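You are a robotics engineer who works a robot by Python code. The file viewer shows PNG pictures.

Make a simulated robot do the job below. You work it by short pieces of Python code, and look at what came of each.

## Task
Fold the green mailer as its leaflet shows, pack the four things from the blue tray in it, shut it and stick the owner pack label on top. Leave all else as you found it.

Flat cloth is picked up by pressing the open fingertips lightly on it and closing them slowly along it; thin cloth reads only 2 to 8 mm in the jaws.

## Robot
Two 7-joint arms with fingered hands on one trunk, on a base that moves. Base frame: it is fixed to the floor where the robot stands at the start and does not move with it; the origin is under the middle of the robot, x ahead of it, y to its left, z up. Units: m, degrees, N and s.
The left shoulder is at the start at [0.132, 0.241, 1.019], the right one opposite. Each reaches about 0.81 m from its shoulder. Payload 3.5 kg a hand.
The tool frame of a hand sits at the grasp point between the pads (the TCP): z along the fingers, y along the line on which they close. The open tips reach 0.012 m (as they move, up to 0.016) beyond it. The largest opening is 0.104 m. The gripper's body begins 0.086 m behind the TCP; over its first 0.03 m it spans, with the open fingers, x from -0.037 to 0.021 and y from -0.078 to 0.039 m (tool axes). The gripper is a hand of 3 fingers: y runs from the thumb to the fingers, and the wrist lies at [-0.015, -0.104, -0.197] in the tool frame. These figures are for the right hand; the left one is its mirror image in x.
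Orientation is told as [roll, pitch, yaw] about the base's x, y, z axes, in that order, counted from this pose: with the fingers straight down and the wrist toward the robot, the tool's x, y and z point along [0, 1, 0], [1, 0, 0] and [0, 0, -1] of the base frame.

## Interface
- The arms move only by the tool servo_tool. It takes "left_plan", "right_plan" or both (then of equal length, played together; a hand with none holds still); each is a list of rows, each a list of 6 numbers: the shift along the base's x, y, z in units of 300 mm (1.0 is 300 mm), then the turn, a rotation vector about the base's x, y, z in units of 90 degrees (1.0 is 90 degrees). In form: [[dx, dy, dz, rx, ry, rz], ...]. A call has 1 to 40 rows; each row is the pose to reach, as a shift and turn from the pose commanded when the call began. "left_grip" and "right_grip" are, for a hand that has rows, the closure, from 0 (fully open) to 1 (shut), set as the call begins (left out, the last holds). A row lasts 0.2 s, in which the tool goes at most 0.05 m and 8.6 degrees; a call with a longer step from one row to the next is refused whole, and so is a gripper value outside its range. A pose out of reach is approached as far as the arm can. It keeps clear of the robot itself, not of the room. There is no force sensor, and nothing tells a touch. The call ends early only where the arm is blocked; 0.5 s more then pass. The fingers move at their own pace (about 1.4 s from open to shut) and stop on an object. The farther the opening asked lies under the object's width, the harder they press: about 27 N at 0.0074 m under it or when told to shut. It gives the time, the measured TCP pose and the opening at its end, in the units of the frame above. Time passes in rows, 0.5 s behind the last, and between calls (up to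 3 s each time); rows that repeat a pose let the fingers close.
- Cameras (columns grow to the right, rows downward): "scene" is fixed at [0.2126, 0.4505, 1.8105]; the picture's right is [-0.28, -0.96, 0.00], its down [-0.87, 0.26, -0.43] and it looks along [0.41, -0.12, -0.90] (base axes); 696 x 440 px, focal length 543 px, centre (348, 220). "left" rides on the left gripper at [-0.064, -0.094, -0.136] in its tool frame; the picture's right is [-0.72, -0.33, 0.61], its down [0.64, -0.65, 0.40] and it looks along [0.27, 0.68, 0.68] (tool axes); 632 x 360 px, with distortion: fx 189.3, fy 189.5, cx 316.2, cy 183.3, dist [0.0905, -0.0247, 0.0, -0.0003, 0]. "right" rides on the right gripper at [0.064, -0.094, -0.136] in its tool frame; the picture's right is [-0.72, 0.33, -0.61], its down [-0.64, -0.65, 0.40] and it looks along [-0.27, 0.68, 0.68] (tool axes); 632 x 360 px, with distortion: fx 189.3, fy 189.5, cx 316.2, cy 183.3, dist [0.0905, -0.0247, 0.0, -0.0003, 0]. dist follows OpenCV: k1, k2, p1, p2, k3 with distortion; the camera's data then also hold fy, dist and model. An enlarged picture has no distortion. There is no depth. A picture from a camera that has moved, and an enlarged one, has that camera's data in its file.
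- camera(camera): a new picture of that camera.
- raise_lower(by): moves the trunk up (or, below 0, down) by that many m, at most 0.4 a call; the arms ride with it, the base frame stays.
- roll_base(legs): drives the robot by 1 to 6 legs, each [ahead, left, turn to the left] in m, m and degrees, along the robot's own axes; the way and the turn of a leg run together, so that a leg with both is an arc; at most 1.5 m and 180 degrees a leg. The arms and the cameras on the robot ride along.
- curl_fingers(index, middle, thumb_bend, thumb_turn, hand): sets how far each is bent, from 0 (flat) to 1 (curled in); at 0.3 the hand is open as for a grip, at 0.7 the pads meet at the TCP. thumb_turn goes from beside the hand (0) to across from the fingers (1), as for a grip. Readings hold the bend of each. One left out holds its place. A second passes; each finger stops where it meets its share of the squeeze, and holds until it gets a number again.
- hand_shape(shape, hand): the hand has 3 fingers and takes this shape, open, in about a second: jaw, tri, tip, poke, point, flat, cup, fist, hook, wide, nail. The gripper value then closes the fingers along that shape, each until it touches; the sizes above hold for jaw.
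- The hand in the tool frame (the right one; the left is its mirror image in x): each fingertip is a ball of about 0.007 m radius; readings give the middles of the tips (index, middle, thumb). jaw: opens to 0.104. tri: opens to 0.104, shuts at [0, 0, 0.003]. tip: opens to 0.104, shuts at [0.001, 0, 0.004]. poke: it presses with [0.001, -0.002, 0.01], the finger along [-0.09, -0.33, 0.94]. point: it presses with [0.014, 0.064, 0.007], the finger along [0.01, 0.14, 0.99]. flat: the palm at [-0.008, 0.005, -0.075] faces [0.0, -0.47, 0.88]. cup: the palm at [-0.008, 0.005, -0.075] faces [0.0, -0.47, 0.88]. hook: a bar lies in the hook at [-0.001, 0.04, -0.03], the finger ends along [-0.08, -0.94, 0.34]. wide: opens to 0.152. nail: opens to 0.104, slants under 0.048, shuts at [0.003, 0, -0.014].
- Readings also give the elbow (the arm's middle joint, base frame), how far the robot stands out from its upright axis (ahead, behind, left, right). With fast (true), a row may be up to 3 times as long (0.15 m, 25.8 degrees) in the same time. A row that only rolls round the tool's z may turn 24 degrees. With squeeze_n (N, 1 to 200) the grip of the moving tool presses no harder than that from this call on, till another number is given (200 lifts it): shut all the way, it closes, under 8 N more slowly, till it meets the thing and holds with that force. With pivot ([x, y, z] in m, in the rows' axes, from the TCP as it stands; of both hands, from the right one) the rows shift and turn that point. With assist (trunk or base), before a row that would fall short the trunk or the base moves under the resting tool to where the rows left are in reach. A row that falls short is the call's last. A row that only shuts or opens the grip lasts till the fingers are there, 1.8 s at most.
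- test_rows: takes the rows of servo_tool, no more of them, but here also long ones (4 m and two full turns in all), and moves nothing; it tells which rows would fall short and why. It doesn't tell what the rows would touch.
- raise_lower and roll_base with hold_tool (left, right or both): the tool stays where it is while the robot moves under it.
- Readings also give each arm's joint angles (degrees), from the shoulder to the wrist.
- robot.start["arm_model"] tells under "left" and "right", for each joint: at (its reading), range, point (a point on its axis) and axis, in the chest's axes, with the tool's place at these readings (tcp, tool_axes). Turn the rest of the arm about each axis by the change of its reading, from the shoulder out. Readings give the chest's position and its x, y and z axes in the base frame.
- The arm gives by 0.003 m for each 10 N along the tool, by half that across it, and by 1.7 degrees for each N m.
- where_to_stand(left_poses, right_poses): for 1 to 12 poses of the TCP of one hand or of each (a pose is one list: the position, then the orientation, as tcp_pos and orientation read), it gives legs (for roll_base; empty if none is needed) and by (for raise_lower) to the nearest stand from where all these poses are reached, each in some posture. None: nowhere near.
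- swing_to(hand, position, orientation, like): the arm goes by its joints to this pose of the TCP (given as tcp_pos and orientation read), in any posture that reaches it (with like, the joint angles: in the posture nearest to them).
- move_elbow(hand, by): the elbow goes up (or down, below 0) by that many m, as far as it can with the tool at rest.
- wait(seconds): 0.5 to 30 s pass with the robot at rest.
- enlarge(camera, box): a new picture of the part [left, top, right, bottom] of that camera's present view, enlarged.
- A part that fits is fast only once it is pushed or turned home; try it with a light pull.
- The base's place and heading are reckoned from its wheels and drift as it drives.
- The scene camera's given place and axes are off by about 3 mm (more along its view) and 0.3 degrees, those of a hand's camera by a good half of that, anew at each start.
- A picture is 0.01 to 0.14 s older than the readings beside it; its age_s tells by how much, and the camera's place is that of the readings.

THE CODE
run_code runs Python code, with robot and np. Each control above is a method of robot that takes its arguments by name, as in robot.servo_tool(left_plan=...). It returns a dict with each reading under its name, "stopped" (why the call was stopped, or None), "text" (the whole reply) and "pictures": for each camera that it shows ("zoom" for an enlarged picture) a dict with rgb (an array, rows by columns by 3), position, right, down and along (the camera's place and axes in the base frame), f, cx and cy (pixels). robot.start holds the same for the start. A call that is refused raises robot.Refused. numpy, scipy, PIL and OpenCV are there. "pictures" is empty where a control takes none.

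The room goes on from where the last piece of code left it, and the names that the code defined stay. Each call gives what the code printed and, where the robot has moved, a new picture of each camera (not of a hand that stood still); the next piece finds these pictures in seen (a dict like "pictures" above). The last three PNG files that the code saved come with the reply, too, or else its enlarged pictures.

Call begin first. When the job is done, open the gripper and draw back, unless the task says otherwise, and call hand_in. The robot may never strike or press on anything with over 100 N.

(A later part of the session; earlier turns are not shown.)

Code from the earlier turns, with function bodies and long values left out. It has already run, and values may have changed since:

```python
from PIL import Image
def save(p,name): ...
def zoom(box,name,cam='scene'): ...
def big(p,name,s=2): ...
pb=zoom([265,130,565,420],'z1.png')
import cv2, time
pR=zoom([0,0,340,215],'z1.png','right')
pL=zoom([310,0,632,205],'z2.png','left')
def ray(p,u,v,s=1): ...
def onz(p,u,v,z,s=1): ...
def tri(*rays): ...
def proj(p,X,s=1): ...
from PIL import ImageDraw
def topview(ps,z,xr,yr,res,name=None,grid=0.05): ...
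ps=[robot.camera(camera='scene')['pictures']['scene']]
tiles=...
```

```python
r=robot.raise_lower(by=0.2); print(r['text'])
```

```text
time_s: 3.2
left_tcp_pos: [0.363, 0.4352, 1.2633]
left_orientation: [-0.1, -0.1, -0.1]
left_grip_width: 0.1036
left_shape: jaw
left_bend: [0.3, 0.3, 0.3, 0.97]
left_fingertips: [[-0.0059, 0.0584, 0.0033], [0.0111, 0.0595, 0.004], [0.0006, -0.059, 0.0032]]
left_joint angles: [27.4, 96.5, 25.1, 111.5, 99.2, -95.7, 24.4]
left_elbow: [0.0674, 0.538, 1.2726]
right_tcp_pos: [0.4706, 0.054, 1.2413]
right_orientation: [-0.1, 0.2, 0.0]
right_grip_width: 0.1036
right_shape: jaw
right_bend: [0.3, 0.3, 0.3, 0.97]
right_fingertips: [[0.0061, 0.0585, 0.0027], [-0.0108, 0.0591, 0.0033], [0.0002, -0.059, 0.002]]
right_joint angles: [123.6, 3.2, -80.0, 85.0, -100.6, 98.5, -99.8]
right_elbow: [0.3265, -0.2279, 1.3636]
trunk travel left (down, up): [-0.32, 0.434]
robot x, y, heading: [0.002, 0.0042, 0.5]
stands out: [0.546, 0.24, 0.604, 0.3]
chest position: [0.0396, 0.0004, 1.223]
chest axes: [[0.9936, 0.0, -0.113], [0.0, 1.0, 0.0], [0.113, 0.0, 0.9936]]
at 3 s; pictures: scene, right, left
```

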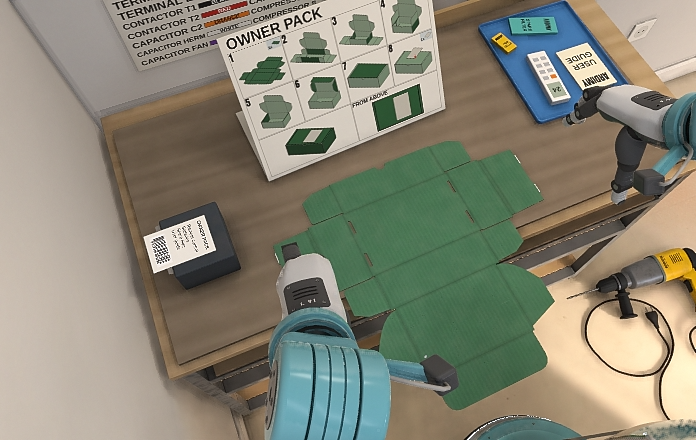

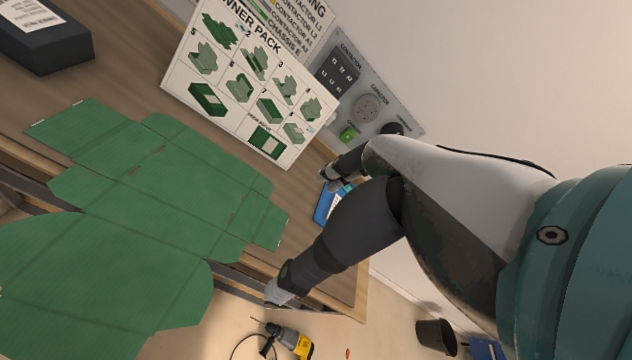

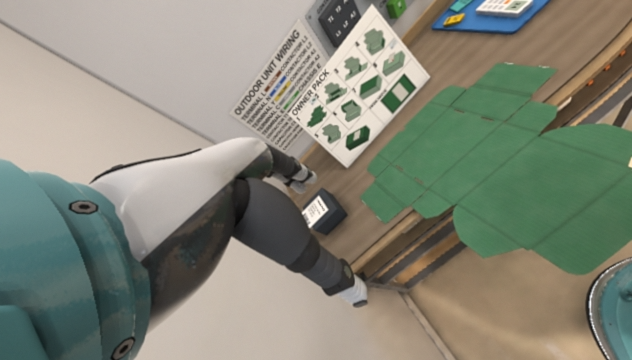

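```python
from scipy.spatial.transform import Rotation as Rot, Slerp
from scipy.optimize import least_squares
R0=np.array([[0,1,0],[1,0,0],[0,0,-1.]]).T
def ori(r,p,y): return Rot.from_euler('xyz',[r,p,y],degrees=True).as_matrix()@R0
def rpy(R): return Rot.from_matrix(R@R0.T).as_euler('xyz',degrees=True)
def rax(a,deg):
    a=np.array(a,float); return Rot.from_rotvec(a/np.linalg.norm(a)*np.radians(deg)).as_matrix()
def unit(a): a=np.array(a,float); return a/np.linalg.norm(a)
S={}; cmd={}
def upd(r):
    for k,v in r.items():
        if k not in('pictures','text'): S[k]=v
    return r
def meas(h): return np.array(S[h+'_tcp_pos'],float),ori(*S[h+'_orientation'])
def sync(*hs):
    for h in hs or ('left','right'): cmd[h]=meas(h)
upd(r); sync()
def interp(A,B,t):
    rv=Rot.from_matrix(B[1]@A[1].T).as_rotvec()
    return A[0]+(B[0]-A[0])*t, Rot.from_rotvec(rv*t).as_matrix()@A[1]
def dist(A,B): return np.linalg.norm(B[0]-A[0]), np.degrees(Rot.from_matrix(B[1]@A[1].T).magnitude())
def row(A,B): return list(map(float,np.r_[(B[0]-A[0])/0.3, Rot.from_matrix(B[1]@A[1].T).as_rotvec()/(np.pi/2)]))
def dense(paths,step,astep):
    hs=list(paths); n=max(len(paths[h]) for h in hs)
    P={h:[cmd[h]]+list(paths[h])+[paths[h][-1]]*(n-len(paths[h])) for h in hs}
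    out={h:[] for h in hs}
    for i in range(n):
        k=1
        for h in hs:
            d,a=dist(P[h][i],P[h][i+1]); k=max(k,int(np.ceil(d/step-1e-6)),int(np.ceil(a/astep-1e-6)))
        for h in hs: out[h]+=[interp(P[h][i],P[h][i+1],(j+1)/k) for j in range(k)]
    return out
def status(hs=('left','right')):
    for h in hs:
        m=meas(h); d,a=dist(cmd[h],m)
        print(h,'tcp',m[0],'rpy',S[h+'_orientation'],'err',np.round((m[0]-cmd[h][0])*1000,1),round(a,1),'w',S[h+'_grip_width'],'q',S[h+'_joint angles'],'elb',S[h+'_elbow'])
def go(L=None,R=None,lg=None,rg=None,step=0.03,astep=7,quiet=False,**kw):
    paths={}
    for h,p in(('left',L),('right',R)):
        if p is not None: paths[h]=[p] if isinstance(p,tuple) else list(p)
    D=dense(paths,step,astep); n=len(next(iter(D.values()))); ok=True
    for i in range(0,n,40):
        args=dict(kw)
        for h in D:
            args[h+'_plan']=[row(cmd[h],q) for q in D[h][i:i+40]]
            g=lg if h=='left' else rg
            if g is not None and i==0: args[h+'_grip']=float(g)
        r=upd(robot.servo_tool(**args)); S['last']=r
        for h in D: cmd[h]=D[h][i:i+40][-1]
        if r['stopped']:
            print('STOPPED:',r['stopped']); status(D); sync(*D); ok=False; break
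    if not quiet and ok: status(D)
    return ok
def test(L=None,R=None):
    args={}
    for h,p in(('left',L),('right',R)):
        if p is not None:
            p=[p] if isinstance(p,tuple) else list(p)
            args[h+'_plan']=[row(cmd[h],q) for q in p]
    return robot.test_rows(**args)['text']
AM=robot.start['arm_model']
def chest(): return np.array(S['chest position'],float),np.array(S['chest axes'],float).T
def fk(h,q,ch=None):
    m=AM[h]; cp,cR=ch or chest(); Rm=np.eye(3); t=np.zeros(3); pts=[]
    for i in range(7):
        p=np.array(m['point'][i]); pts.append(cp+cR@(Rm@p+t))
        Ri=rax(m['axis'][i],q[i]-m['at'][i]); t=t+Rm@(p-Ri@p); Rm=Rm@Ri
    return cp+cR@(Rm@np.array(m['tcp'])+t), cR@Rm@np.array(m['tool_axes']).T, np.array(pts)
for h in('left','right'):
    a=fk(h,S[h+'_joint angles']); print(a[0],rpy(a[1]),a[2], (a[2]-a[0])@a[1])
print(test(R=(np.array([0.47,0.2,1.3]),ori(90,0,0))))
```

```text
[0.3629 0.4357 1.2616] [-0.2072 -0.1861 -0.004 ] [[0.0595 0.1739 1.2207]
 [0.0595 0.2409 1.2207]
 [0.0558 0.3308 1.2303]
 [0.0672 0.5392 1.2732]
 [0.1325 0.5288 1.3396]
 [0.2578 0.4514 1.4585]
 [0.291  0.4513 1.4147]] [[-0.2616 -0.3035  0.0408]
 [-0.1946 -0.3035  0.0406]
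 [-0.1048 -0.3072  0.0307]
 [ 0.1034 -0.2957 -0.0129]
 [ 0.0929 -0.2302 -0.079 ]
 [ 0.0151 -0.1044 -0.1973]
 [ 0.0151 -0.0713 -0.1534]]
[0.4691 0.0534 1.239 ] [-0.042   0.1867 -0.0638] [[ 0.0595 -0.1731  1.2207]
 [ 0.0595 -0.2401  1.2207]
 [ 0.1399 -0.2452  1.2619]
 [ 0.3267 -0.2287  1.3631]
 [ 0.3564 -0.1459  1.3952]
 [ 0.3654  0.0386  1.4366]
 [ 0.3983  0.0385  1.3925]] [[-0.227  -0.4093  0.0198]
 [-0.294  -0.4092  0.0198]
 [-0.299  -0.3289 -0.0216]
 [-0.2824 -0.1425 -0.1235]
 [-0.1996 -0.113  -0.1557]
 [-0.0151 -0.1043 -0.1972]
 [-0.0151 -0.0713 -0.1533]]
every row is in reach
right fingertips at the last pose, as now bent (base frame): [[0.527, 0.202, 1.305], [0.528, 0.203, 1.288], [0.41, 0.202, 1.299]]
at 3 s; pictures: scene
```

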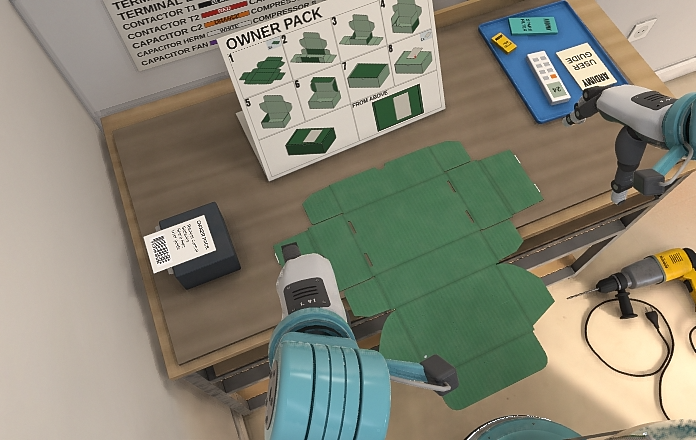

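```python
go(L=(np.array([0.28,0.50,1.26]),ori(0,0,0)))
go(R=(np.array([0.47,0.24,1.22]),ori(72,0,0)))
def toolview(h,ps,name,axis='x',off=0,res=0.0003,r1=(-0.16,0.13),r2=(-0.24,0.04)):
    p0,Rm=meas(h)
    A,B=np.meshgrid(np.arange(r1[1],r1[0],-res),np.arange(r2[1],r2[0],-res),indexing='ij')
    if axis=='x': T=np.c_[np.full(A.size,off),A.ravel(),B.ravel()]
    else: T=np.c_[A.ravel(),np.full(A.size,off),B.ravel()]
    P=p0+T@Rm.T; out=np.zeros(A.shape+(3,),np.uint8)
    for p in ps:
        uv=proj(p,P).reshape(A.shape+(2,)).astype(np.float32); hh,w=p['rgb'].shape[:2]
        m=(uv[...,0]>=1)&(uv[...,0]<w-2)&(uv[...,1]>=1)&(uv[...,1]<hh-2)
        out[m]=cv2.remap(np.asarray(p['rgb']).astype(np.uint8),uv[...,0],uv[...,1],cv2.INTER_CUBIC)[m]
    im=Image.fromarray(out); d=ImageDraw.Draw(im,'RGBA')
    for a in np.arange(-0.3,0.3,0.02):
        rr=(r1[1]-a)/res; d.line([(0,rr),(im.width,rr)],fill=(255,255,255,60)); d.text((2,rr),'%.2f'%a,fill=(255,255,0,255))
        c=(r2[1]-a)/res; d.line([(c,0),(c,im.height)],fill=(255,255,255,60)); d.text((c+2,2),'%.2f'%a,fill=(255,255,0,255))
    for t in S[h+'_fingertips']:
        a=t[1] if axis=='x' else t[0]; rr=(r1[1]-a)/res; c=(r2[1]-t[2])/res; k=0.007/res
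        d.ellipse([c-k,rr-k,c+k,rr+k],outline=(255,0,0,200))
    if name: im.save(name)
    return im
def zoomat(X,w=116,cam='scene',name=None,s=2):
    p=robot.camera(camera=cam)['pictures'][cam]; hh,ww=p['rgb'].shape[:2]
    u,v=proj(p,X)[0]; h=w*hh/ww
    l=np.clip(u-w/2,0,ww-w); t=np.clip(v-h/2,0,hh-h)
    z=robot.enlarge(camera=cam,box=[int(l),int(t),int(l+w),int(t+h)])['pictures']['zoom']
    if name: big(z,name,s)
    return z
def handshot(h,name):
    p0,Rm=meas(h)
    ps=[robot.camera(camera='scene')['pictures']['scene'],zoomat(p0+Rm@[0,-0.02,-0.11],400),zoomat(p0+Rm@[0,0.03,-0.04],200)]
    return toolview(h,ps,name)
handshot('right','h1.png')
```

```text
left tcp [0.2803 0.5007 1.2596] rpy [-0.3, 0.0, -0.1] err [ 0.3  0.7 -0.4] 0.3 w 0.1036 q [-19.2, 80.6, 88.7, 110.8, 95.5, -115.6, 12.8] elb [0.0521, 0.5435, 1.2084]
right tcp [0.4694 0.2395 1.2202] rpy [71.9, -0.1, 0.1] err [-0.6 -0.5  0.2] 0.2 w 0.1036 q [88.8, 2.1, -75.3, 98.9, -152.9, 52.2, -44.0] elb [0.3609, -0.2237, 1.1931]
at 7 s; pictures: scene, right, left, h1.png
```

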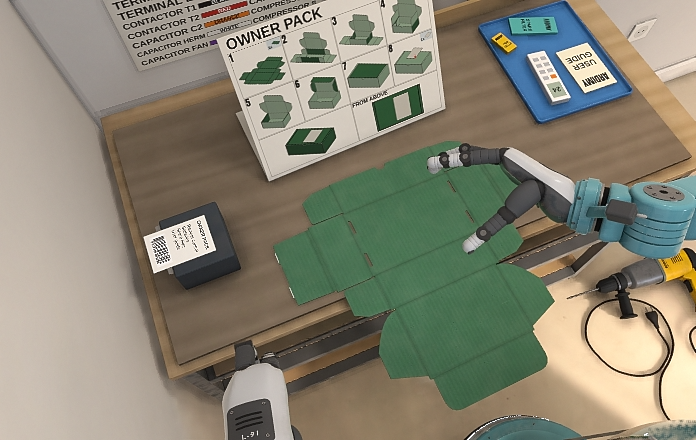

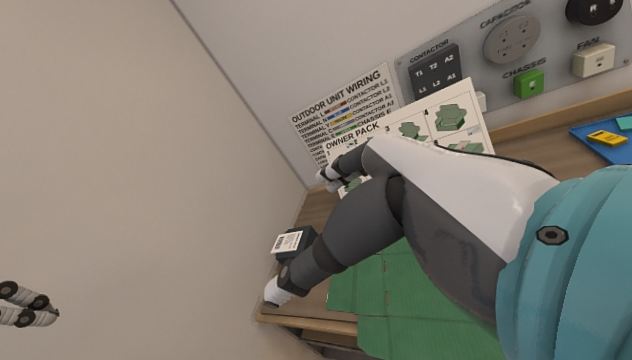

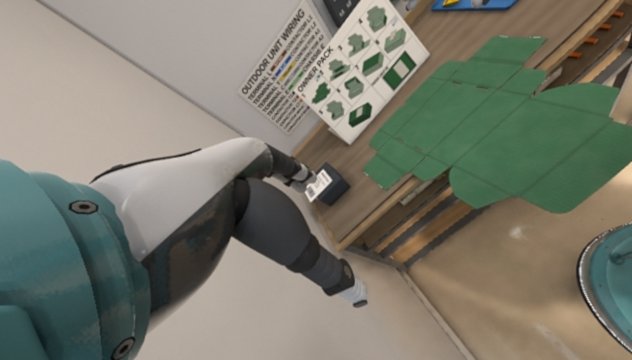

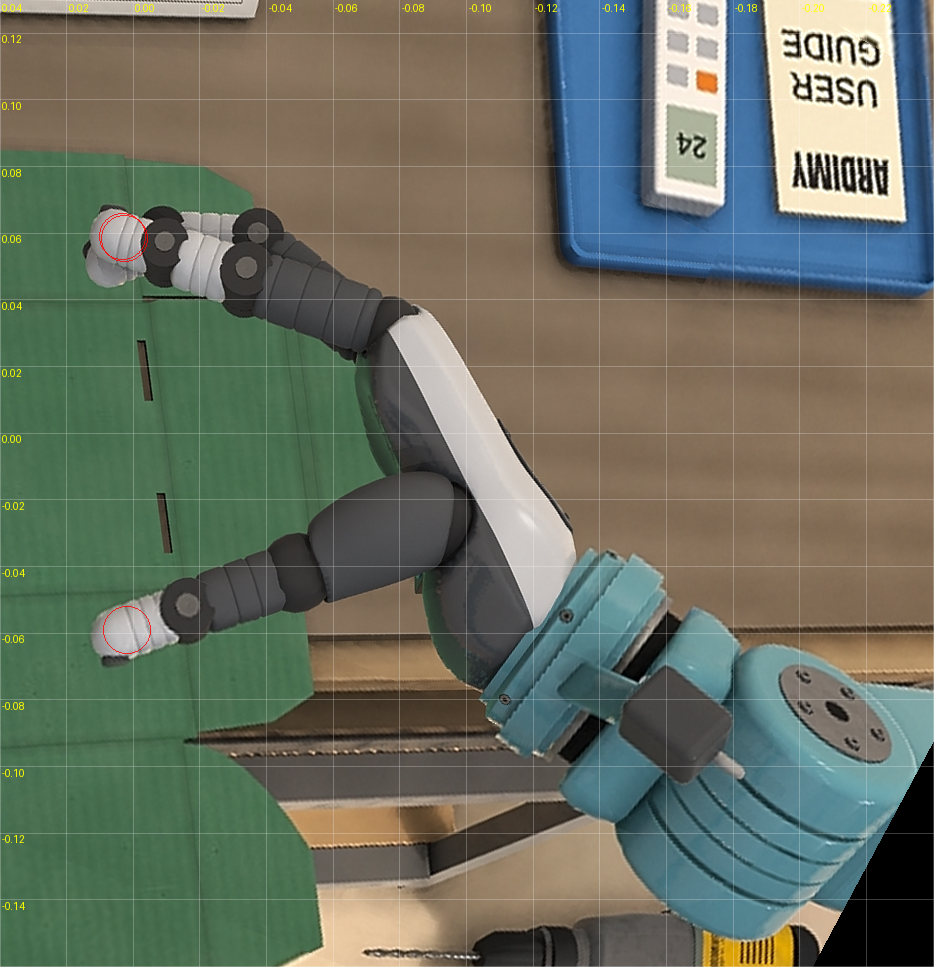

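```python
def hs2(h):
    p0,Rm=meas(h)
    ps=[zoomat(p0+Rm@[0,0.0,-0.06],330),zoomat(p0+Rm@[0,0.02,-0.03],180)]
    return toolview(h,ps,None,res=0.00035,r1=(-0.1,0.125),r2=(-0.13,0.03))
def grip(h,g,n=1,**kw):
    r=upd(robot.servo_tool(**{h+'_plan':[[0]*6]*n,h+'_grip':float(g)},**kw)); return r
def shape(h,s): return upd(robot.hand_shape(shape=s,hand=h))
def collage(ims,name,cols=3):
    w,h=ims[0].size; rows=(len(ims)+cols-1)//cols
    o=Image.new('RGB',(w*cols,h*rows))
    for i,m in enumerate(ims): o.paste(m,((i%cols)*w,(i//cols)*h))
    o.save(name)
ims=[]
def rec(t): print(t,S['right_grip_width'],S['right_bend'],S['right_fingertips']); ims.append(hs2('right'))
grip('right',1); rec('jaw1')
grip('right',0)
shape('right','nail'); rec('nail0')
grip('right',0.55); rec('nail.55')
grip('right',0.75); rec('nail.75')
grip('right',1); rec('nail1')
grip('right',0)
shape('right','poke'); rec('poke')
collage(ims,'h1.png'); ims=[]
for s in ['point','flat','hook','wide','fist','tip']:
    shape('right',s)
    if s=='tip': grip('right',1)
    rec(s)
collage(ims,'h2.png')
```

```text
jaw1 0.0 [0.7, 0.71, 0.7, 1.0] [[0.0057, 0.0028, 0.0042], [-0.0111, 0.002, 0.0032], [-0.0006, -0.006, 0.003]]
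nail0 0.0949 [0.32, 0.92, 0.34, 0.97] [[0.0006, 0.0563, 0.0032], [-0.0089, -0.0028, -0.0448], [-0.0004, -0.0587, 0.0024]]
nail.55 0.0466 [0.61, 0.93, 0.39, 1.0] [[0.0015, 0.0299, -0.0134], [-0.0081, -0.004, -0.0478], [0.0006, -0.0312, -0.0139]]
nail.75 0.0259 [0.71, 0.93, 0.5, 1.0] [[0.0026, 0.0198, -0.0133], [-0.0081, -0.004, -0.0478], [0.0018, -0.021, -0.015]]
nail1 0.0 [0.76, 0.93, 0.51, 1.0] [[0.0047, 0.0043, -0.0134], [-0.0081, -0.004, -0.0478], [0.0022, -0.0068, -0.0159]]
poke 0.0 [0.6, 0.9, 0.0, 0.08] [[-0.0001, 0.0133, 0.0055], [-0.0092, -0.0032, -0.0412], [0.0358, 0.0401, -0.0302]]
point 0.0 [0.28, 0.97, 1.0, 0.63] [[0.0142, 0.0647, -0.0006], [-0.0097, -0.0082, -0.0523], [0.0192, 0.0331, -0.0268]]
flat 0.0 [0.01, 0.04, 0.34, 0.27] [[0.0114, 0.0937, -0.0209], [-0.0114, 0.1007, -0.0132], [0.0421, 0.0568, -0.0474]]
hook 0.0401 [0.59, 0.51, 0.34, 0.11] [[0.0082, 0.033, -0.0163], [-0.0103, 0.0392, -0.01], [0.0495, 0.0501, -0.0426]]
wide 0.1281 [0.16, 0.18, 0.03, 0.8] [[0.0063, 0.0811, -0.0135], [-0.0103, 0.0795, -0.012], [0.0069, -0.0765, -0.0101]]
fist 0.0 [0.97, 0.98, 0.87, 0.65] [[0.0056, -0.0058, -0.0522], [-0.0103, -0.0072, -0.0551], [0.02, 0.0197, -0.0184]]
tip 0.0 [0.69, 0.93, 0.7, 1.0] [[0.0007, 0.0056, 0.0043], [-0.0091, -0.0047, -0.0474], [-0.0003, -0.0073, 0.0043]]
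at 39 s; pictures: scene, right, h1.png, h2.png
```

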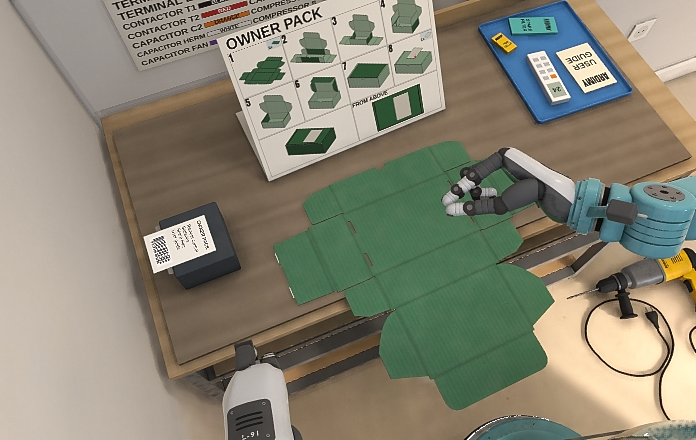

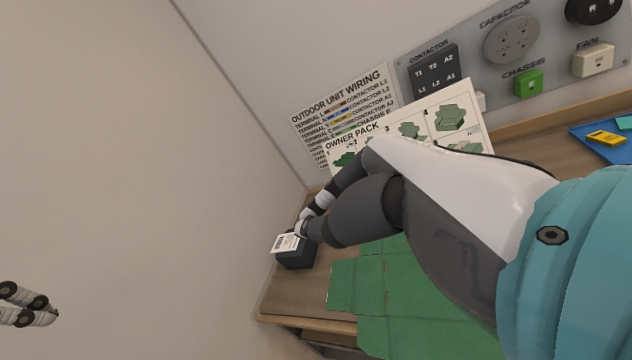

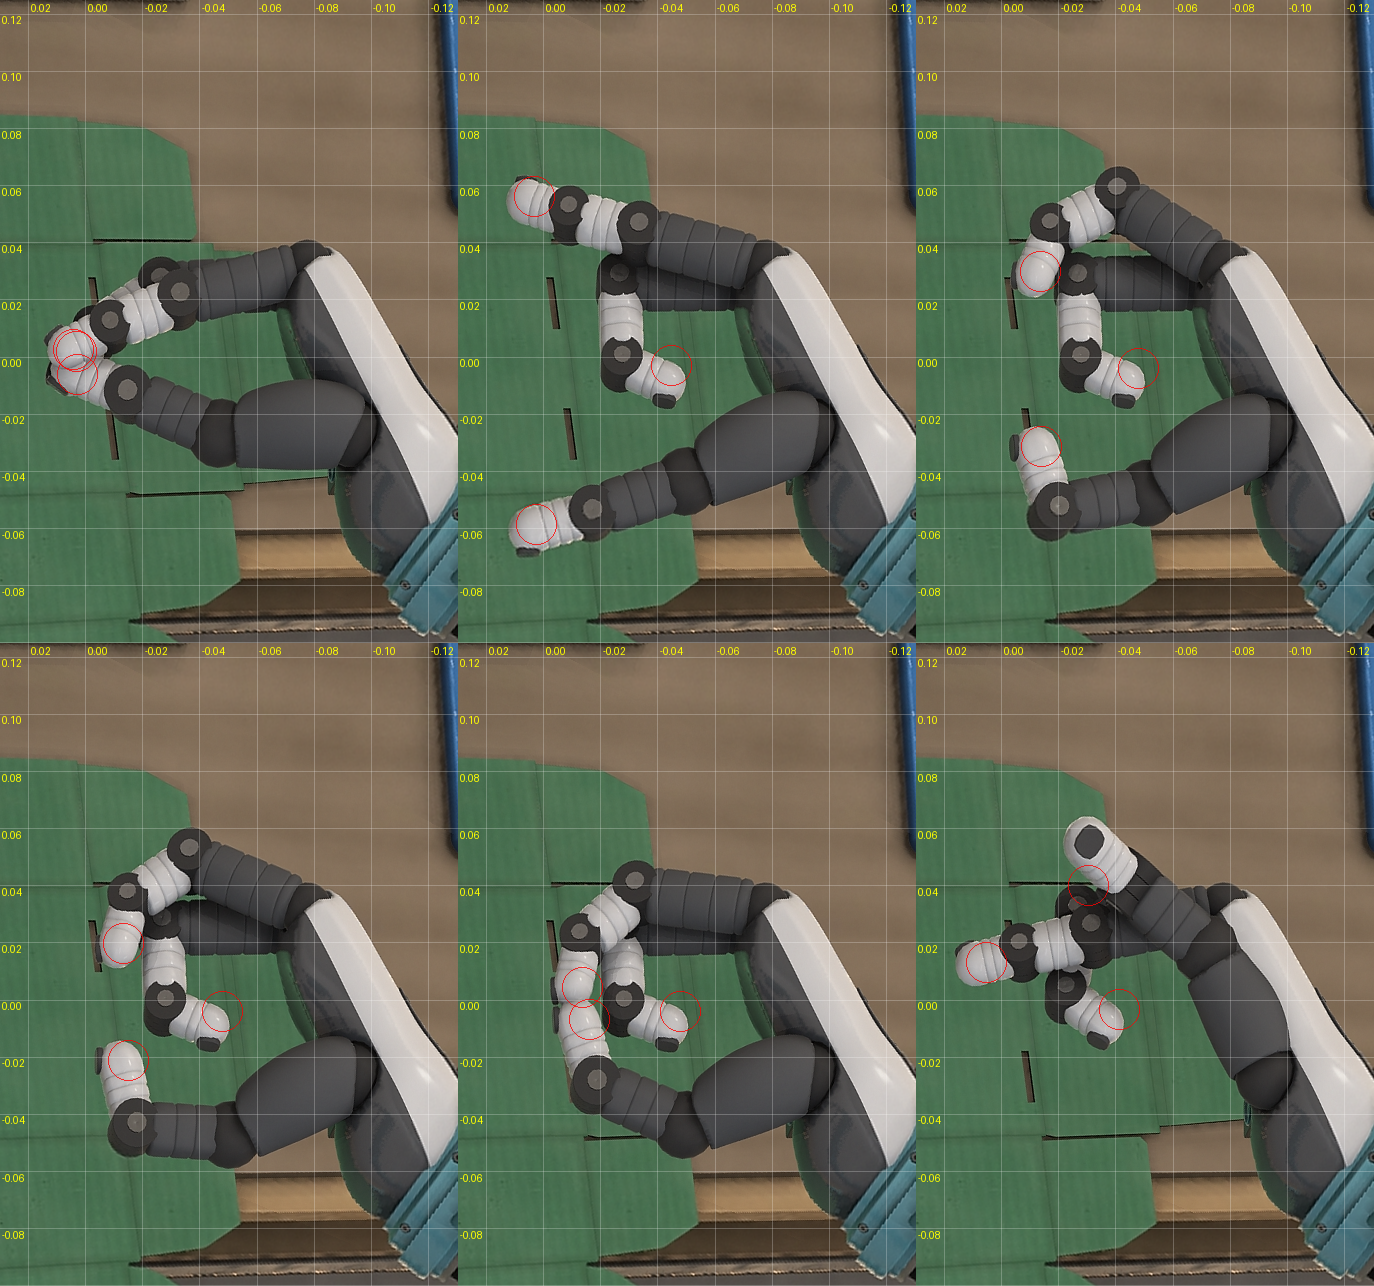

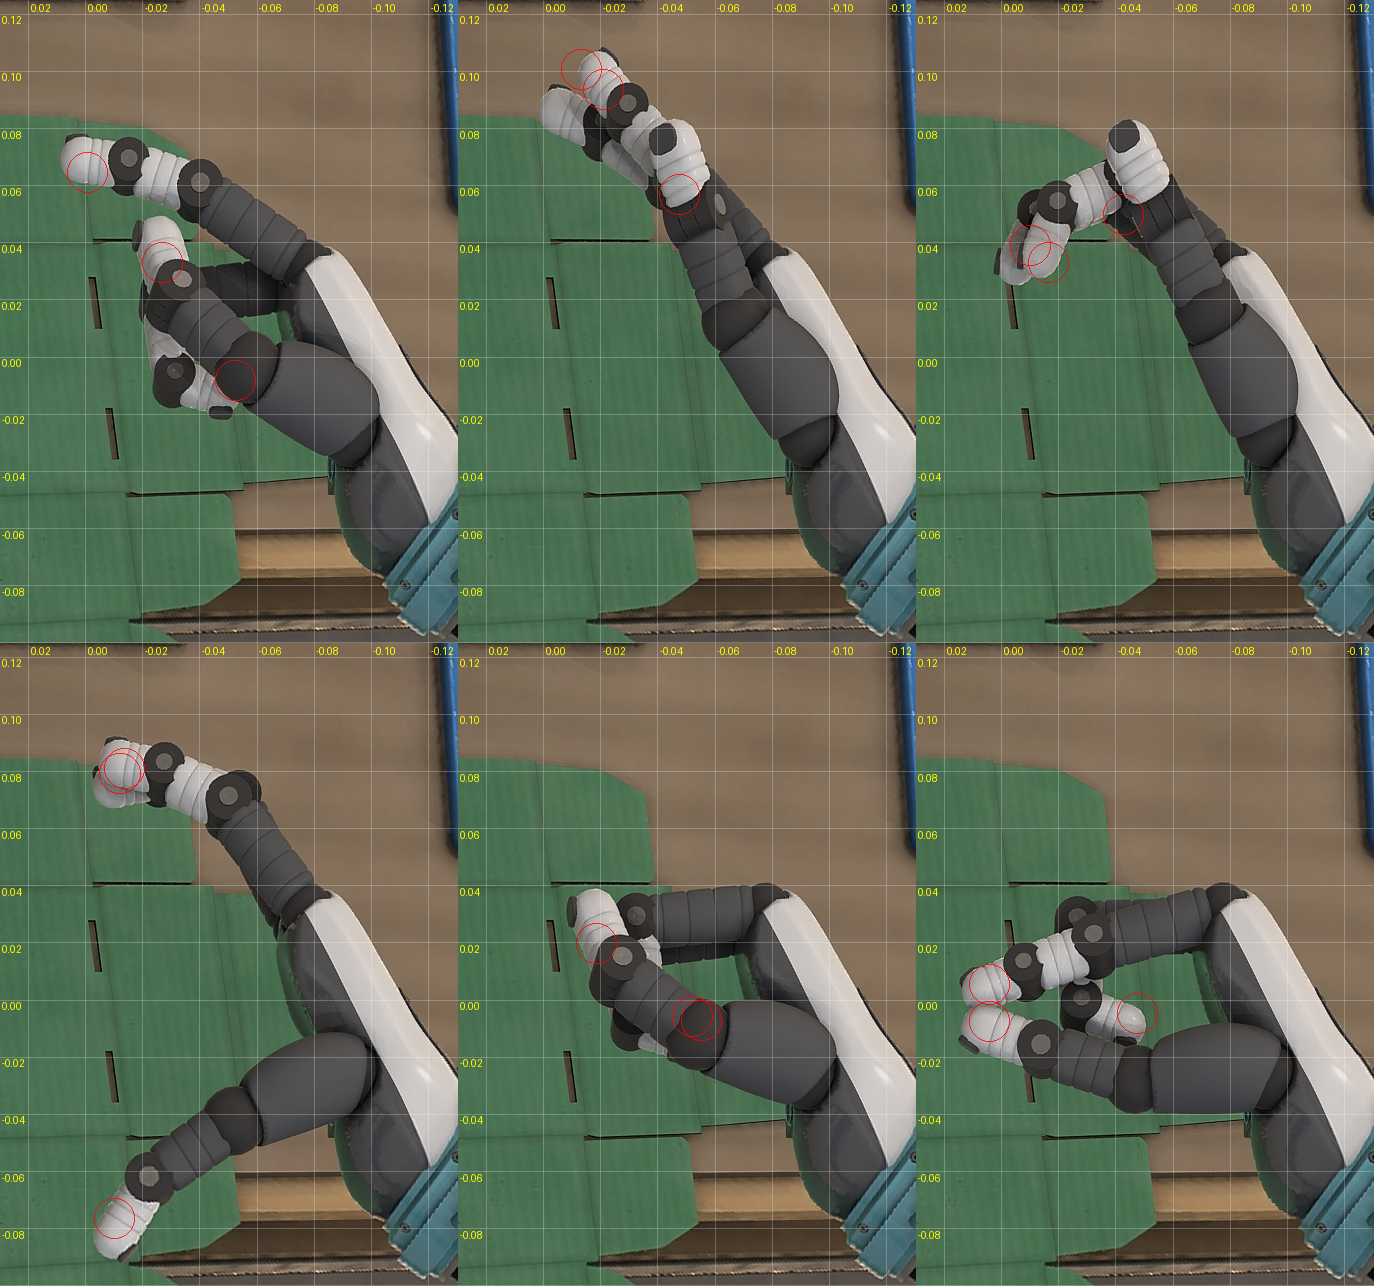

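```python
grip('right',0); shape('right','jaw')
go(R=(np.array([0.42,-0.15,1.12]),ori(30,0,30)))
T=(np.array([0.40,0.33,1.10]),ori(-30,0,-90))
print(test(L=T))
go(L=T)
try:
    import matplotlib; print('mpl',matplotlib.__version__)
except Exception as e: print(e)
```

```text
right tcp [ 0.4188 -0.1504  1.1192] rpy [30.2, -0.2, 29.8] err [-1.2 -0.4 -0.8] 0.3 w 0.0965 q [98.8, 67.3, -83.8, 121.4, -76.1, 51.1, -147.6] elb [0.1984, -0.5086, 1.2417]
every row is in reach
left fingertips at the last pose, as now bent (base frame): [[0.394, 0.272, 1.1], [0.408, 0.271, 1.091], [0.399, 0.389, 1.098]]
left tcp [0.4008 0.3289 1.0987] rpy [-29.8, 0.2, -90.3] err [ 0.8 -1.1 -1.3] 0.4 w 0.1036 q [-58.4, 125.1, 54.3, 75.2, 150.8, -96.9, -67.0] elb [0.2389, 0.4751, 1.3006]
No module named 'matplotlib'
at 52 s; pictures: scene, right, left
```

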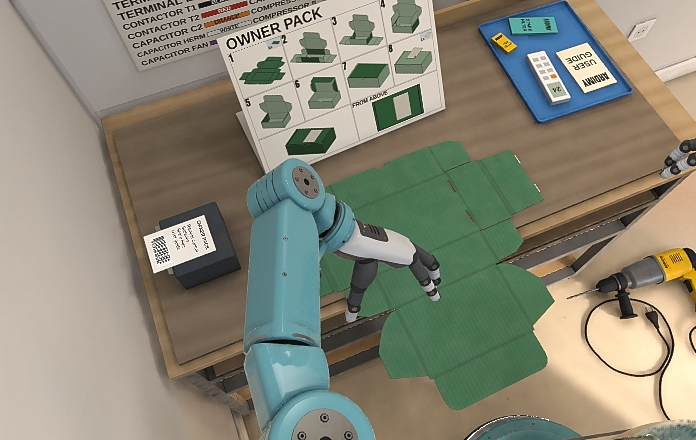

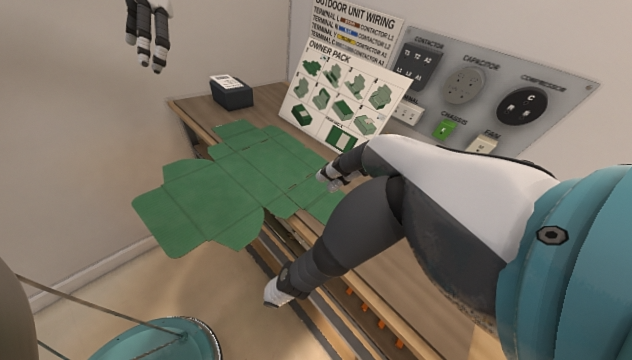

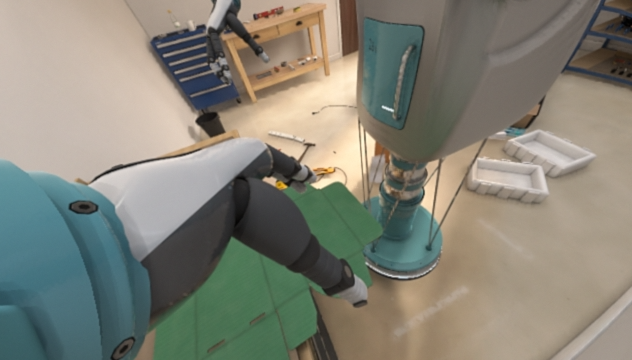

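```python
go(L=(np.array([0.40,0.36,1.12]),ori(-10,0,-30)))
r=upd(robot.roll_base(legs=[[0.05,0.0,6.0]])); print(r['text']); sync()
r=upd(robot.raise_lower(by=-0.07)); sync(); print(r['text'])
```

```text
left tcp [0.4015 0.3594 1.1214] rpy [-10.1, 0.0, -29.6] err [ 1.5 -0.6  1.4] 0.4 w 0.1036 q [-28.7, 88.5, 51.1, 115.5, 107.4, -68.9, -1.6] elb [0.0778, 0.5421, 1.2344]
time_s: 58.2
left_tcp_pos: [0.4121, 0.4018, 1.1205]
left_orientation: [-10.0, 0.0, -23.9]
left_grip_width: 0.1036
left_shape: jaw
left_bend: [0.3, 0.3, 0.3, 0.97]
left_fingertips: [[-0.0059, 0.0584, 0.0033], [0.0111, 0.0595, 0.004], [0.0006, -0.059, 0.0032]]
left_joint angles: [-28.8, 88.5, 51.1, 115.4, 107.6, -68.9, -1.9]
left_elbow: [0.0722, 0.5523, 1.2375]
right_tcp_pos: [0.4816, -0.1033, 1.1185]
right_orientation: [30.1, -0.2, 35.7]
right_grip_width: 0.0965
right_shape: jaw
right_bend: [0.3, 0.3, 0.34, 0.97]
right_fingertips: [[0.0059, 0.0588, 0.0036], [-0.0108, 0.0592, 0.0042], [-0.0002, -0.0587, 0.0023]]
right_joint angles: [97.6, 67.2, -82.2, 121.3, -76.4, 51.8, -147.3]
right_elbow: [0.3016, -0.4817, 1.2432]
trunk travel left (down, up): [-0.33, 0.424]
robot x, y, heading: [0.0481, -0.0006, 6.0]
stands out: [0.503, 0.24, 0.604, 0.574]
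chest position: [0.0875, 0.0067, 1.2356]
chest axes: [[0.9893, 0.1024, -0.104], [-0.103, 0.9947, 0.0001], [0.1034, 0.0106, 0.9946]]
time_s: 59.9
left_tcp_pos: [0.4106, 0.4016, 1.0504]
left_orientation: [-10.0, 0.0, -23.9]
left_grip_width: 0.1036
left_shape: jaw
left_bend: [0.3, 0.3, 0.3, 0.97]
left_fingertips: [[-0.0059, 0.0584, 0.0033], [0.0111, 0.0595, 0.004], [0.0006, -0.059, 0.0032]]
left_joint angles: [6.9, 78.3, 27.4, 119.2, 101.7, -80.5, 1.6]
left_elbow: [0.0976, 0.5463, 1.1145]
right_tcp_pos: [0.4823, -0.1039, 1.0489]
right_orientation: [30.0, -0.4, 35.6]
right_grip_width: 0.0965
right_shape: jaw
right_bend: [0.3, 0.3, 0.34, 0.97]
right_fingertips: [[0.0059, 0.0588, 0.0036], [-0.0108, 0.0592, 0.0042], [-0.0002, -0.0587, 0.0023]]
right_joint angles: [71.0, 64.0, -46.2, 126.2, -84.9, 65.2, -142.0]
right_elbow: [0.3204, -0.4712, 1.1076]
trunk travel left (down, up): [-0.26, 0.494]
robot x, y, heading: [0.0483, -0.0006, 6.0]
stands out: [0.503, 0.24, 0.606, 0.577]
chest position: [0.1068, 0.0081, 1.1667]
chest axes: [[0.9817, 0.1017, -0.1607], [-0.1031, 0.9947, 0.0], [0.1599, 0.0165, 0.987]]
at 60 s; pictures: scene, right, left
```

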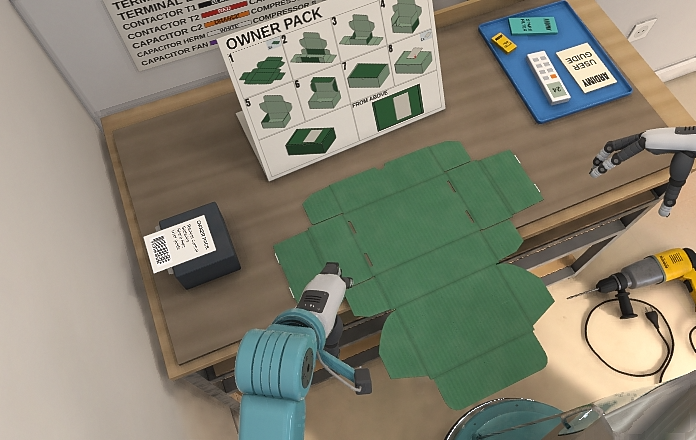

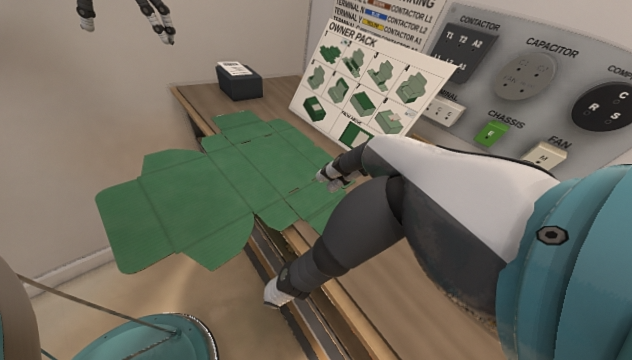

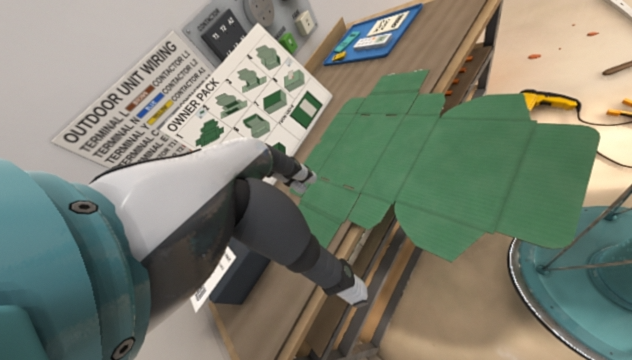

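```python
slots0=np.array([[0.634,0.313,0.841],[0.560,0.303,0.841],[0.665,0.094,0.841],[0.592,0.083,0.841]])
obs=[]
def slotobs(cam):
    p=robot.camera(camera=cam)['pictures'][cam]; hh,ww=p['rgb'].shape[:2]; n=0
    for i,X in enumerate(slots0):
        u,v=proj(p,X)[0]
        if not(25<u<ww-25 and 20<v<hh-20): continue
        z=robot.enlarge(camera=cam,box=[int(u-52),int(max(0,v-30)),int(u+53),int(min(hh,v+30))] if 53<u<ww-54 else [int(u-24),int(v-14),int(u+24),int(v+14)])['pictures']['zoom']
        im=np.asarray(topview(z,0.841,(X[0]-0.028,X[0]+0.028),(X[1]-0.016,X[1]+0.016),0.0002,grid=0)).astype(float)
        g=(im[...,1]-im[...,0])/(im.sum(2)+1); m=(g<0.5*np.median(g))&(im.sum(2)>0)
        nn,lab,st,ce=cv2.connectedComponentsWithStats(m.astype(np.uint8))
        best=None
        for k in range(1,nn):
            x,y,w,h,a=st[k]
            if 125<h<175 and w<65 and a>1200 and x>0 and y>0 and x+w<m.shape[1] and y+h<m.shape[0]: best=k
        if best is None: continue
        P=np.array([X[0]+0.028-ce[best][1]*0.0002,X[1]+0.016-ce[best][0]*0.0002,0.841])
        Rc=np.array([z['right'],z['down'],z['along']]).T
        obs.append((cam,i,np.array(z['position']),Rc,Rc.T@unit(P-z['position']))); n+=1
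        print(cam,i,P)
slotobs('scene'); slotobs('left'); slotobs('right')
for L_,R_ in [((np.array([0.52,0.40,1.0]),ori(-10,0,-10)),(np.array([0.58,-0.02,0.98]),ori(10,0,20))),
              ((np.array([0.55,0.38,0.95]),ori(-20,10,-40)),(np.array([0.6,0.04,0.93]),ori(10,10,50))),
              ((np.array([0.50,0.36,1.05]),ori(0,15,0)),(np.array([0.55,0.02,1.03]),ori(0,15,10)))]:
    go(L=L_,R=R_); upd(robot.wait(seconds=0.5)); slotobs('left'); slotobs('right')
Image.new('RGB',(8,8)).save('n.png')
```

```text
scene 0 [0.6354 0.3175 0.841 ]
scene 1 [0.5613 0.3072 0.841 ]
scene 2 [0.6659 0.0983 0.841 ]
scene 3 [0.5918 0.0879 0.841 ]
left 0 [0.633  0.3138 0.841 ]
left 1 [0.5599 0.304  0.841 ]
left 2 [0.6625 0.0966 0.841 ]
left 3 [0.5889 0.0868 0.841 ]
right 0 [0.6384 0.3101 0.841 ]
right 1 [0.5638 0.2997 0.841 ]
right 3 [0.5937 0.0782 0.841 ]
left tcp [0.5204 0.4007 1.0001] rpy [-9.9, 0.1, -10.2] err [0.4 0.7 0.1] 0.2 w 0.1036 q [-20.3, 114.6, 19.3, 107.4, 111.7, -34.4, 9.6] elb [0.1646, 0.5292, 1.2668]
right tcp [ 0.5806 -0.0205  0.9802] rpy [10.0, 0.1, 19.9] err [ 0.6 -0.5  0.2] 0.1 w 0.0965 q [80.3, 35.5, -65.0, 112.7, -125.7, 80.5, -120.4] elb [0.4193, -0.3571, 1.092]
left 0 [0.6345 0.3129 0.841 ]
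left 1 [0.5615 0.3033 0.841 ]
left 2 [0.6636 0.0967 0.841 ]
left 3 [0.5902 0.0869 0.841 ]
right 0 [0.638 0.31  0.841]
right 1 [0.5635 0.2997 0.841 ]
right 2 [0.6677 0.0895 0.841 ]
right 3 [0.5934 0.0792 0.841 ]
left tcp [0.5516 0.3802 0.9514] rpy [-19.9, 9.9, -40.1] err [1.6 0.2 1.4] 0.2 w 0.1036 q [-58.6, 129.9, 47.0, 70.7, 146.5, -61.2, -40.3] elb [0.2798, 0.4902, 1.2238]
right tcp [0.6003 0.0406 0.9293] rpy [10.0, 10.3, 50.1] err [ 0.3  0.6 -0.7] 0.3 w 0.0965 q [82.5, 19.4, -69.0, 80.7, -106.0, 73.7, -163.8] elb [0.4417, -0.2723, 1.0885]
left 1 [0.5616 0.3047 0.841 ]
left 2 [0.6632 0.0988 0.841 ]
left 3 [0.5902 0.0889 0.841 ]
right 0 [0.6363 0.3103 0.841 ]
right 1 [0.5619 0.3001 0.841 ]
right 2 [0.6663 0.0895 0.841 ]
right 3 [0.5921 0.0793 0.841 ]
left tcp [0.4999 0.3612 1.0498] rpy [0.3, 15.1, 0.0] err [-0.1  1.2 -0.2] 0.3 w 0.1036 q [-15.3, 136.5, 20.3, 108.9, 115.9, -48.3, 30.3] elb [0.1975, 0.46, 1.3565]
right tcp [0.5506 0.0199 1.0287] rpy [0.0, 15.1, 10.0] err [ 0.6 -0.1 -1.3] 0.1 w 0.0965 q [96.6, 17.8, -70.7, 97.6, -111.7, 101.9, -110.5] elb [0.4523, -0.2646, 1.1578]
left 0 [0.6355 0.3111 0.841 ]
left 1 [0.5624 0.3013 0.841 ]
left 2 [0.6645 0.0941 0.841 ]
left 3 [0.5912 0.0843 0.841 ]
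right 0 [0.6376 0.3111 0.841 ]
right 1 [0.5631 0.3009 0.841 ]
right 2 [0.6671 0.0911 0.841 ]
right 3 [0.5929 0.081  0.841 ]
at 85 s; pictures: scene, right, left, n.png
```

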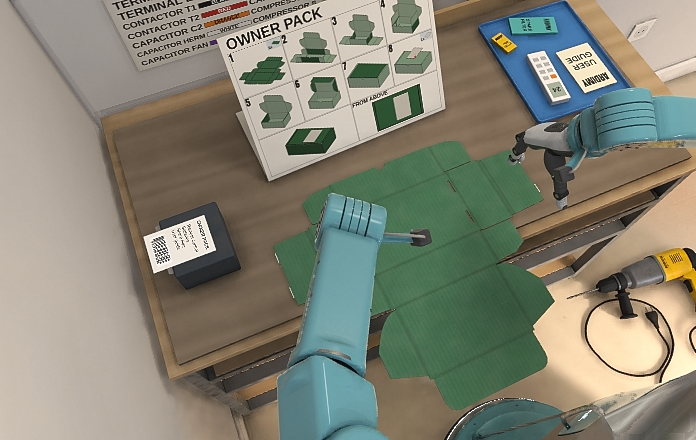

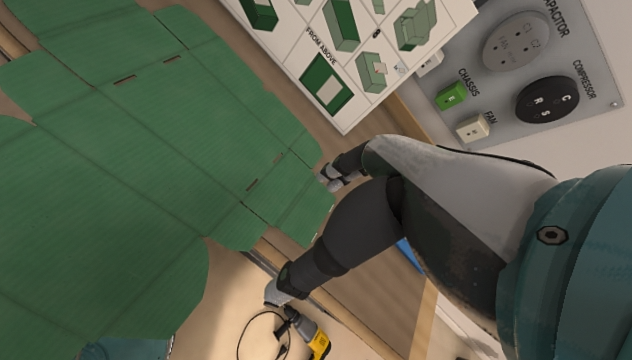

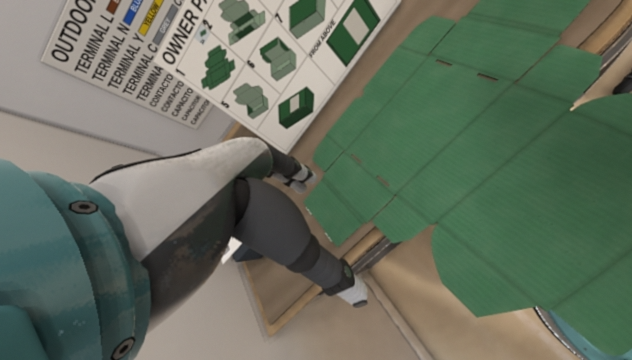

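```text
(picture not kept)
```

```python
def resid(x):
    P=np.c_[x[:8].reshape(4,2),np.full(4,x[8])]; C={'left':x[9:15],'right':x[15:21],'scene':x[21:27]}; out=[]
    for cam,i,o,Rc,d in obs:
        c=C[cam]; o2=o+Rc@c[:3]; d2=Rc@Rot.from_rotvec(c[3:]).as_matrix()@d
        out+=list(np.cross(P[i]-o2,d2)/0.0006)
    out+=list(x[9:12]/0.0017)+list(x[12:15]/0.003)+list(x[15:18]/0.0017)+list(x[18:21]/0.003)+list(x[21:24]/np.array([0.004,0.004,0.006]))+list(x[24:27]/0.005)
    return np.array(out)
x0=np.r_[slots0[:,:2].ravel(),0.841,np.zeros(18)]
sol=least_squares(resid,x0); x=sol.x; print(x[:9],x[9:15],x[15:21],x[21:27],np.std(sol.fun), np.sqrt(np.diag(np.linalg.inv(sol.jac.T@sol.jac)))[:9])
CAL={'left':x[9:15],'right':x[15:21],'scene':x[21:27]}
SL=np.c_[x[:8].reshape(4,2),np.full(4,x[8])]
def fix(p,cam):
    p=dict(p); Rc=np.array([p['right'],p['down'],p['along']]).T; c=CAL[cam]
    p['position']=np.array(p['position'])+Rc@c[:3]; R2=Rc@Rot.from_rotvec(c[3:]).as_matrix()
    p['right'],p['down'],p['along']=R2.T; return p
def cam(c): return fix(robot.camera(camera=c)['pictures'][c],c)
def enl(c,box): return fix(robot.enlarge(camera=c,box=[int(b) for b in box])['pictures']['zoom'],c)
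ctr=SL.mean(0); vv=unit(SL[0]+SL[1]-SL[2]-SL[3]); yaw=np.degrees(np.arctan2(-vv[0],vv[1])); print(ctr,yaw,np.linalg.norm(SL[0]-SL[2]),np.linalg.norm(SL[0]-SL[1]))
def planeview(ps,O,A,B,ra,rb,res,name=None,grid=0.01):
    # picture up = A, picture left = B
    if isinstance(ps,dict): ps=[ps]
    a,b=np.meshgrid(np.arange(ra[1],ra[0],-res),np.arange(rb[1],rb[0],-res),indexing='ij')
    P=O+a.reshape(-1,1)*A+b.reshape(-1,1)*B; out=np.zeros(a.shape+(3,),np.uint8)
    for p in ps:
        uv=proj(p,P).reshape(a.shape+(2,)).astype(np.float32); hh,w=p['rgb'].shape[:2]
        dz=((P-p['position'])@p['along']/np.linalg.norm(P-p['position'],axis=1)).reshape(a.shape)
        im=cv2.remap(np.asarray(p['rgb']).astype(np.uint8),uv[...,0],uv[...,1],cv2.INTER_CUBIC)
        m=(uv[...,0]>=1)&(uv[...,0]<w-2)&(uv[...,1]>=1)&(uv[...,1]<hh-2)&(dz>0.42)&(im.sum(2)>0)
        out[m]=im[m]
    im=Image.fromarray(out); d=ImageDraw.Draw(im,'RGBA')
    if grid:
        for t in np.arange(np.ceil(ra[0]/grid)*grid,ra[1],grid):
            r=(ra[1]-t)/res; d.line([(0,r),(im.width,r)],fill=(255,255,255,40)); d.text((2,r),'%d'%round(t*1000),fill=(255,255,0,255))
        for t in np.arange(np.ceil(rb[0]/grid)*grid,rb[1],grid):
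            c=(rb[1]-t)/res; d.line([(c,0),(c,im.height)],fill=(255,255,255,40)); d.text((c+2,2),'%d'%round(t*1000),fill=(255,255,0,255))
    if name: im.save(name)
    return im
U=rax([0,0,1],yaw)@[1,0,0]; V=rax([0,0,1],yaw)@[0,1,0]
go(R=(np.array([0.5,-0.12,1.05]),ori(10,0,20)),quiet=True)
tl=[enl('scene',[x,y,x+116,y+73]) for x in (380,470) for y in (130,190,250,310,360)]
planeview([fix(t,'scene') for t in tiles]+tl,ctr,U,V,(-0.09,0.155),(-0.285,0.02),0.00022,'t1.png')
planeview([fix(t,'scene') for t in tiles]+tl,ctr,U,V,(-0.36,-0.06),(-0.2,0.03),0.00025,'t2.png')
```

```text
[0.6394 0.3111 0.5644 0.3013 0.6691 0.0888 0.5941 0.0787 0.8358] [-0.0017 -0.0003 -0.0019  0.0022  0.0022  0.0001] [ 0.001   0.0015  0.0017 -0.0033 -0.0019  0.0015] [ 0.0009 -0.0011 -0.0056  0.0018  0.0038  0.0039] 0.5417521022304551 [0.0007 0.0007 0.0006 0.0006 0.0007 0.0006 0.0006 0.0006 0.0009]
[0.6168 0.195  0.8358] 7.604352842325055 0.2243095279429993 0.07566144497712644
at 92 s; pictures: scene, right, t1.png, t2.png
```

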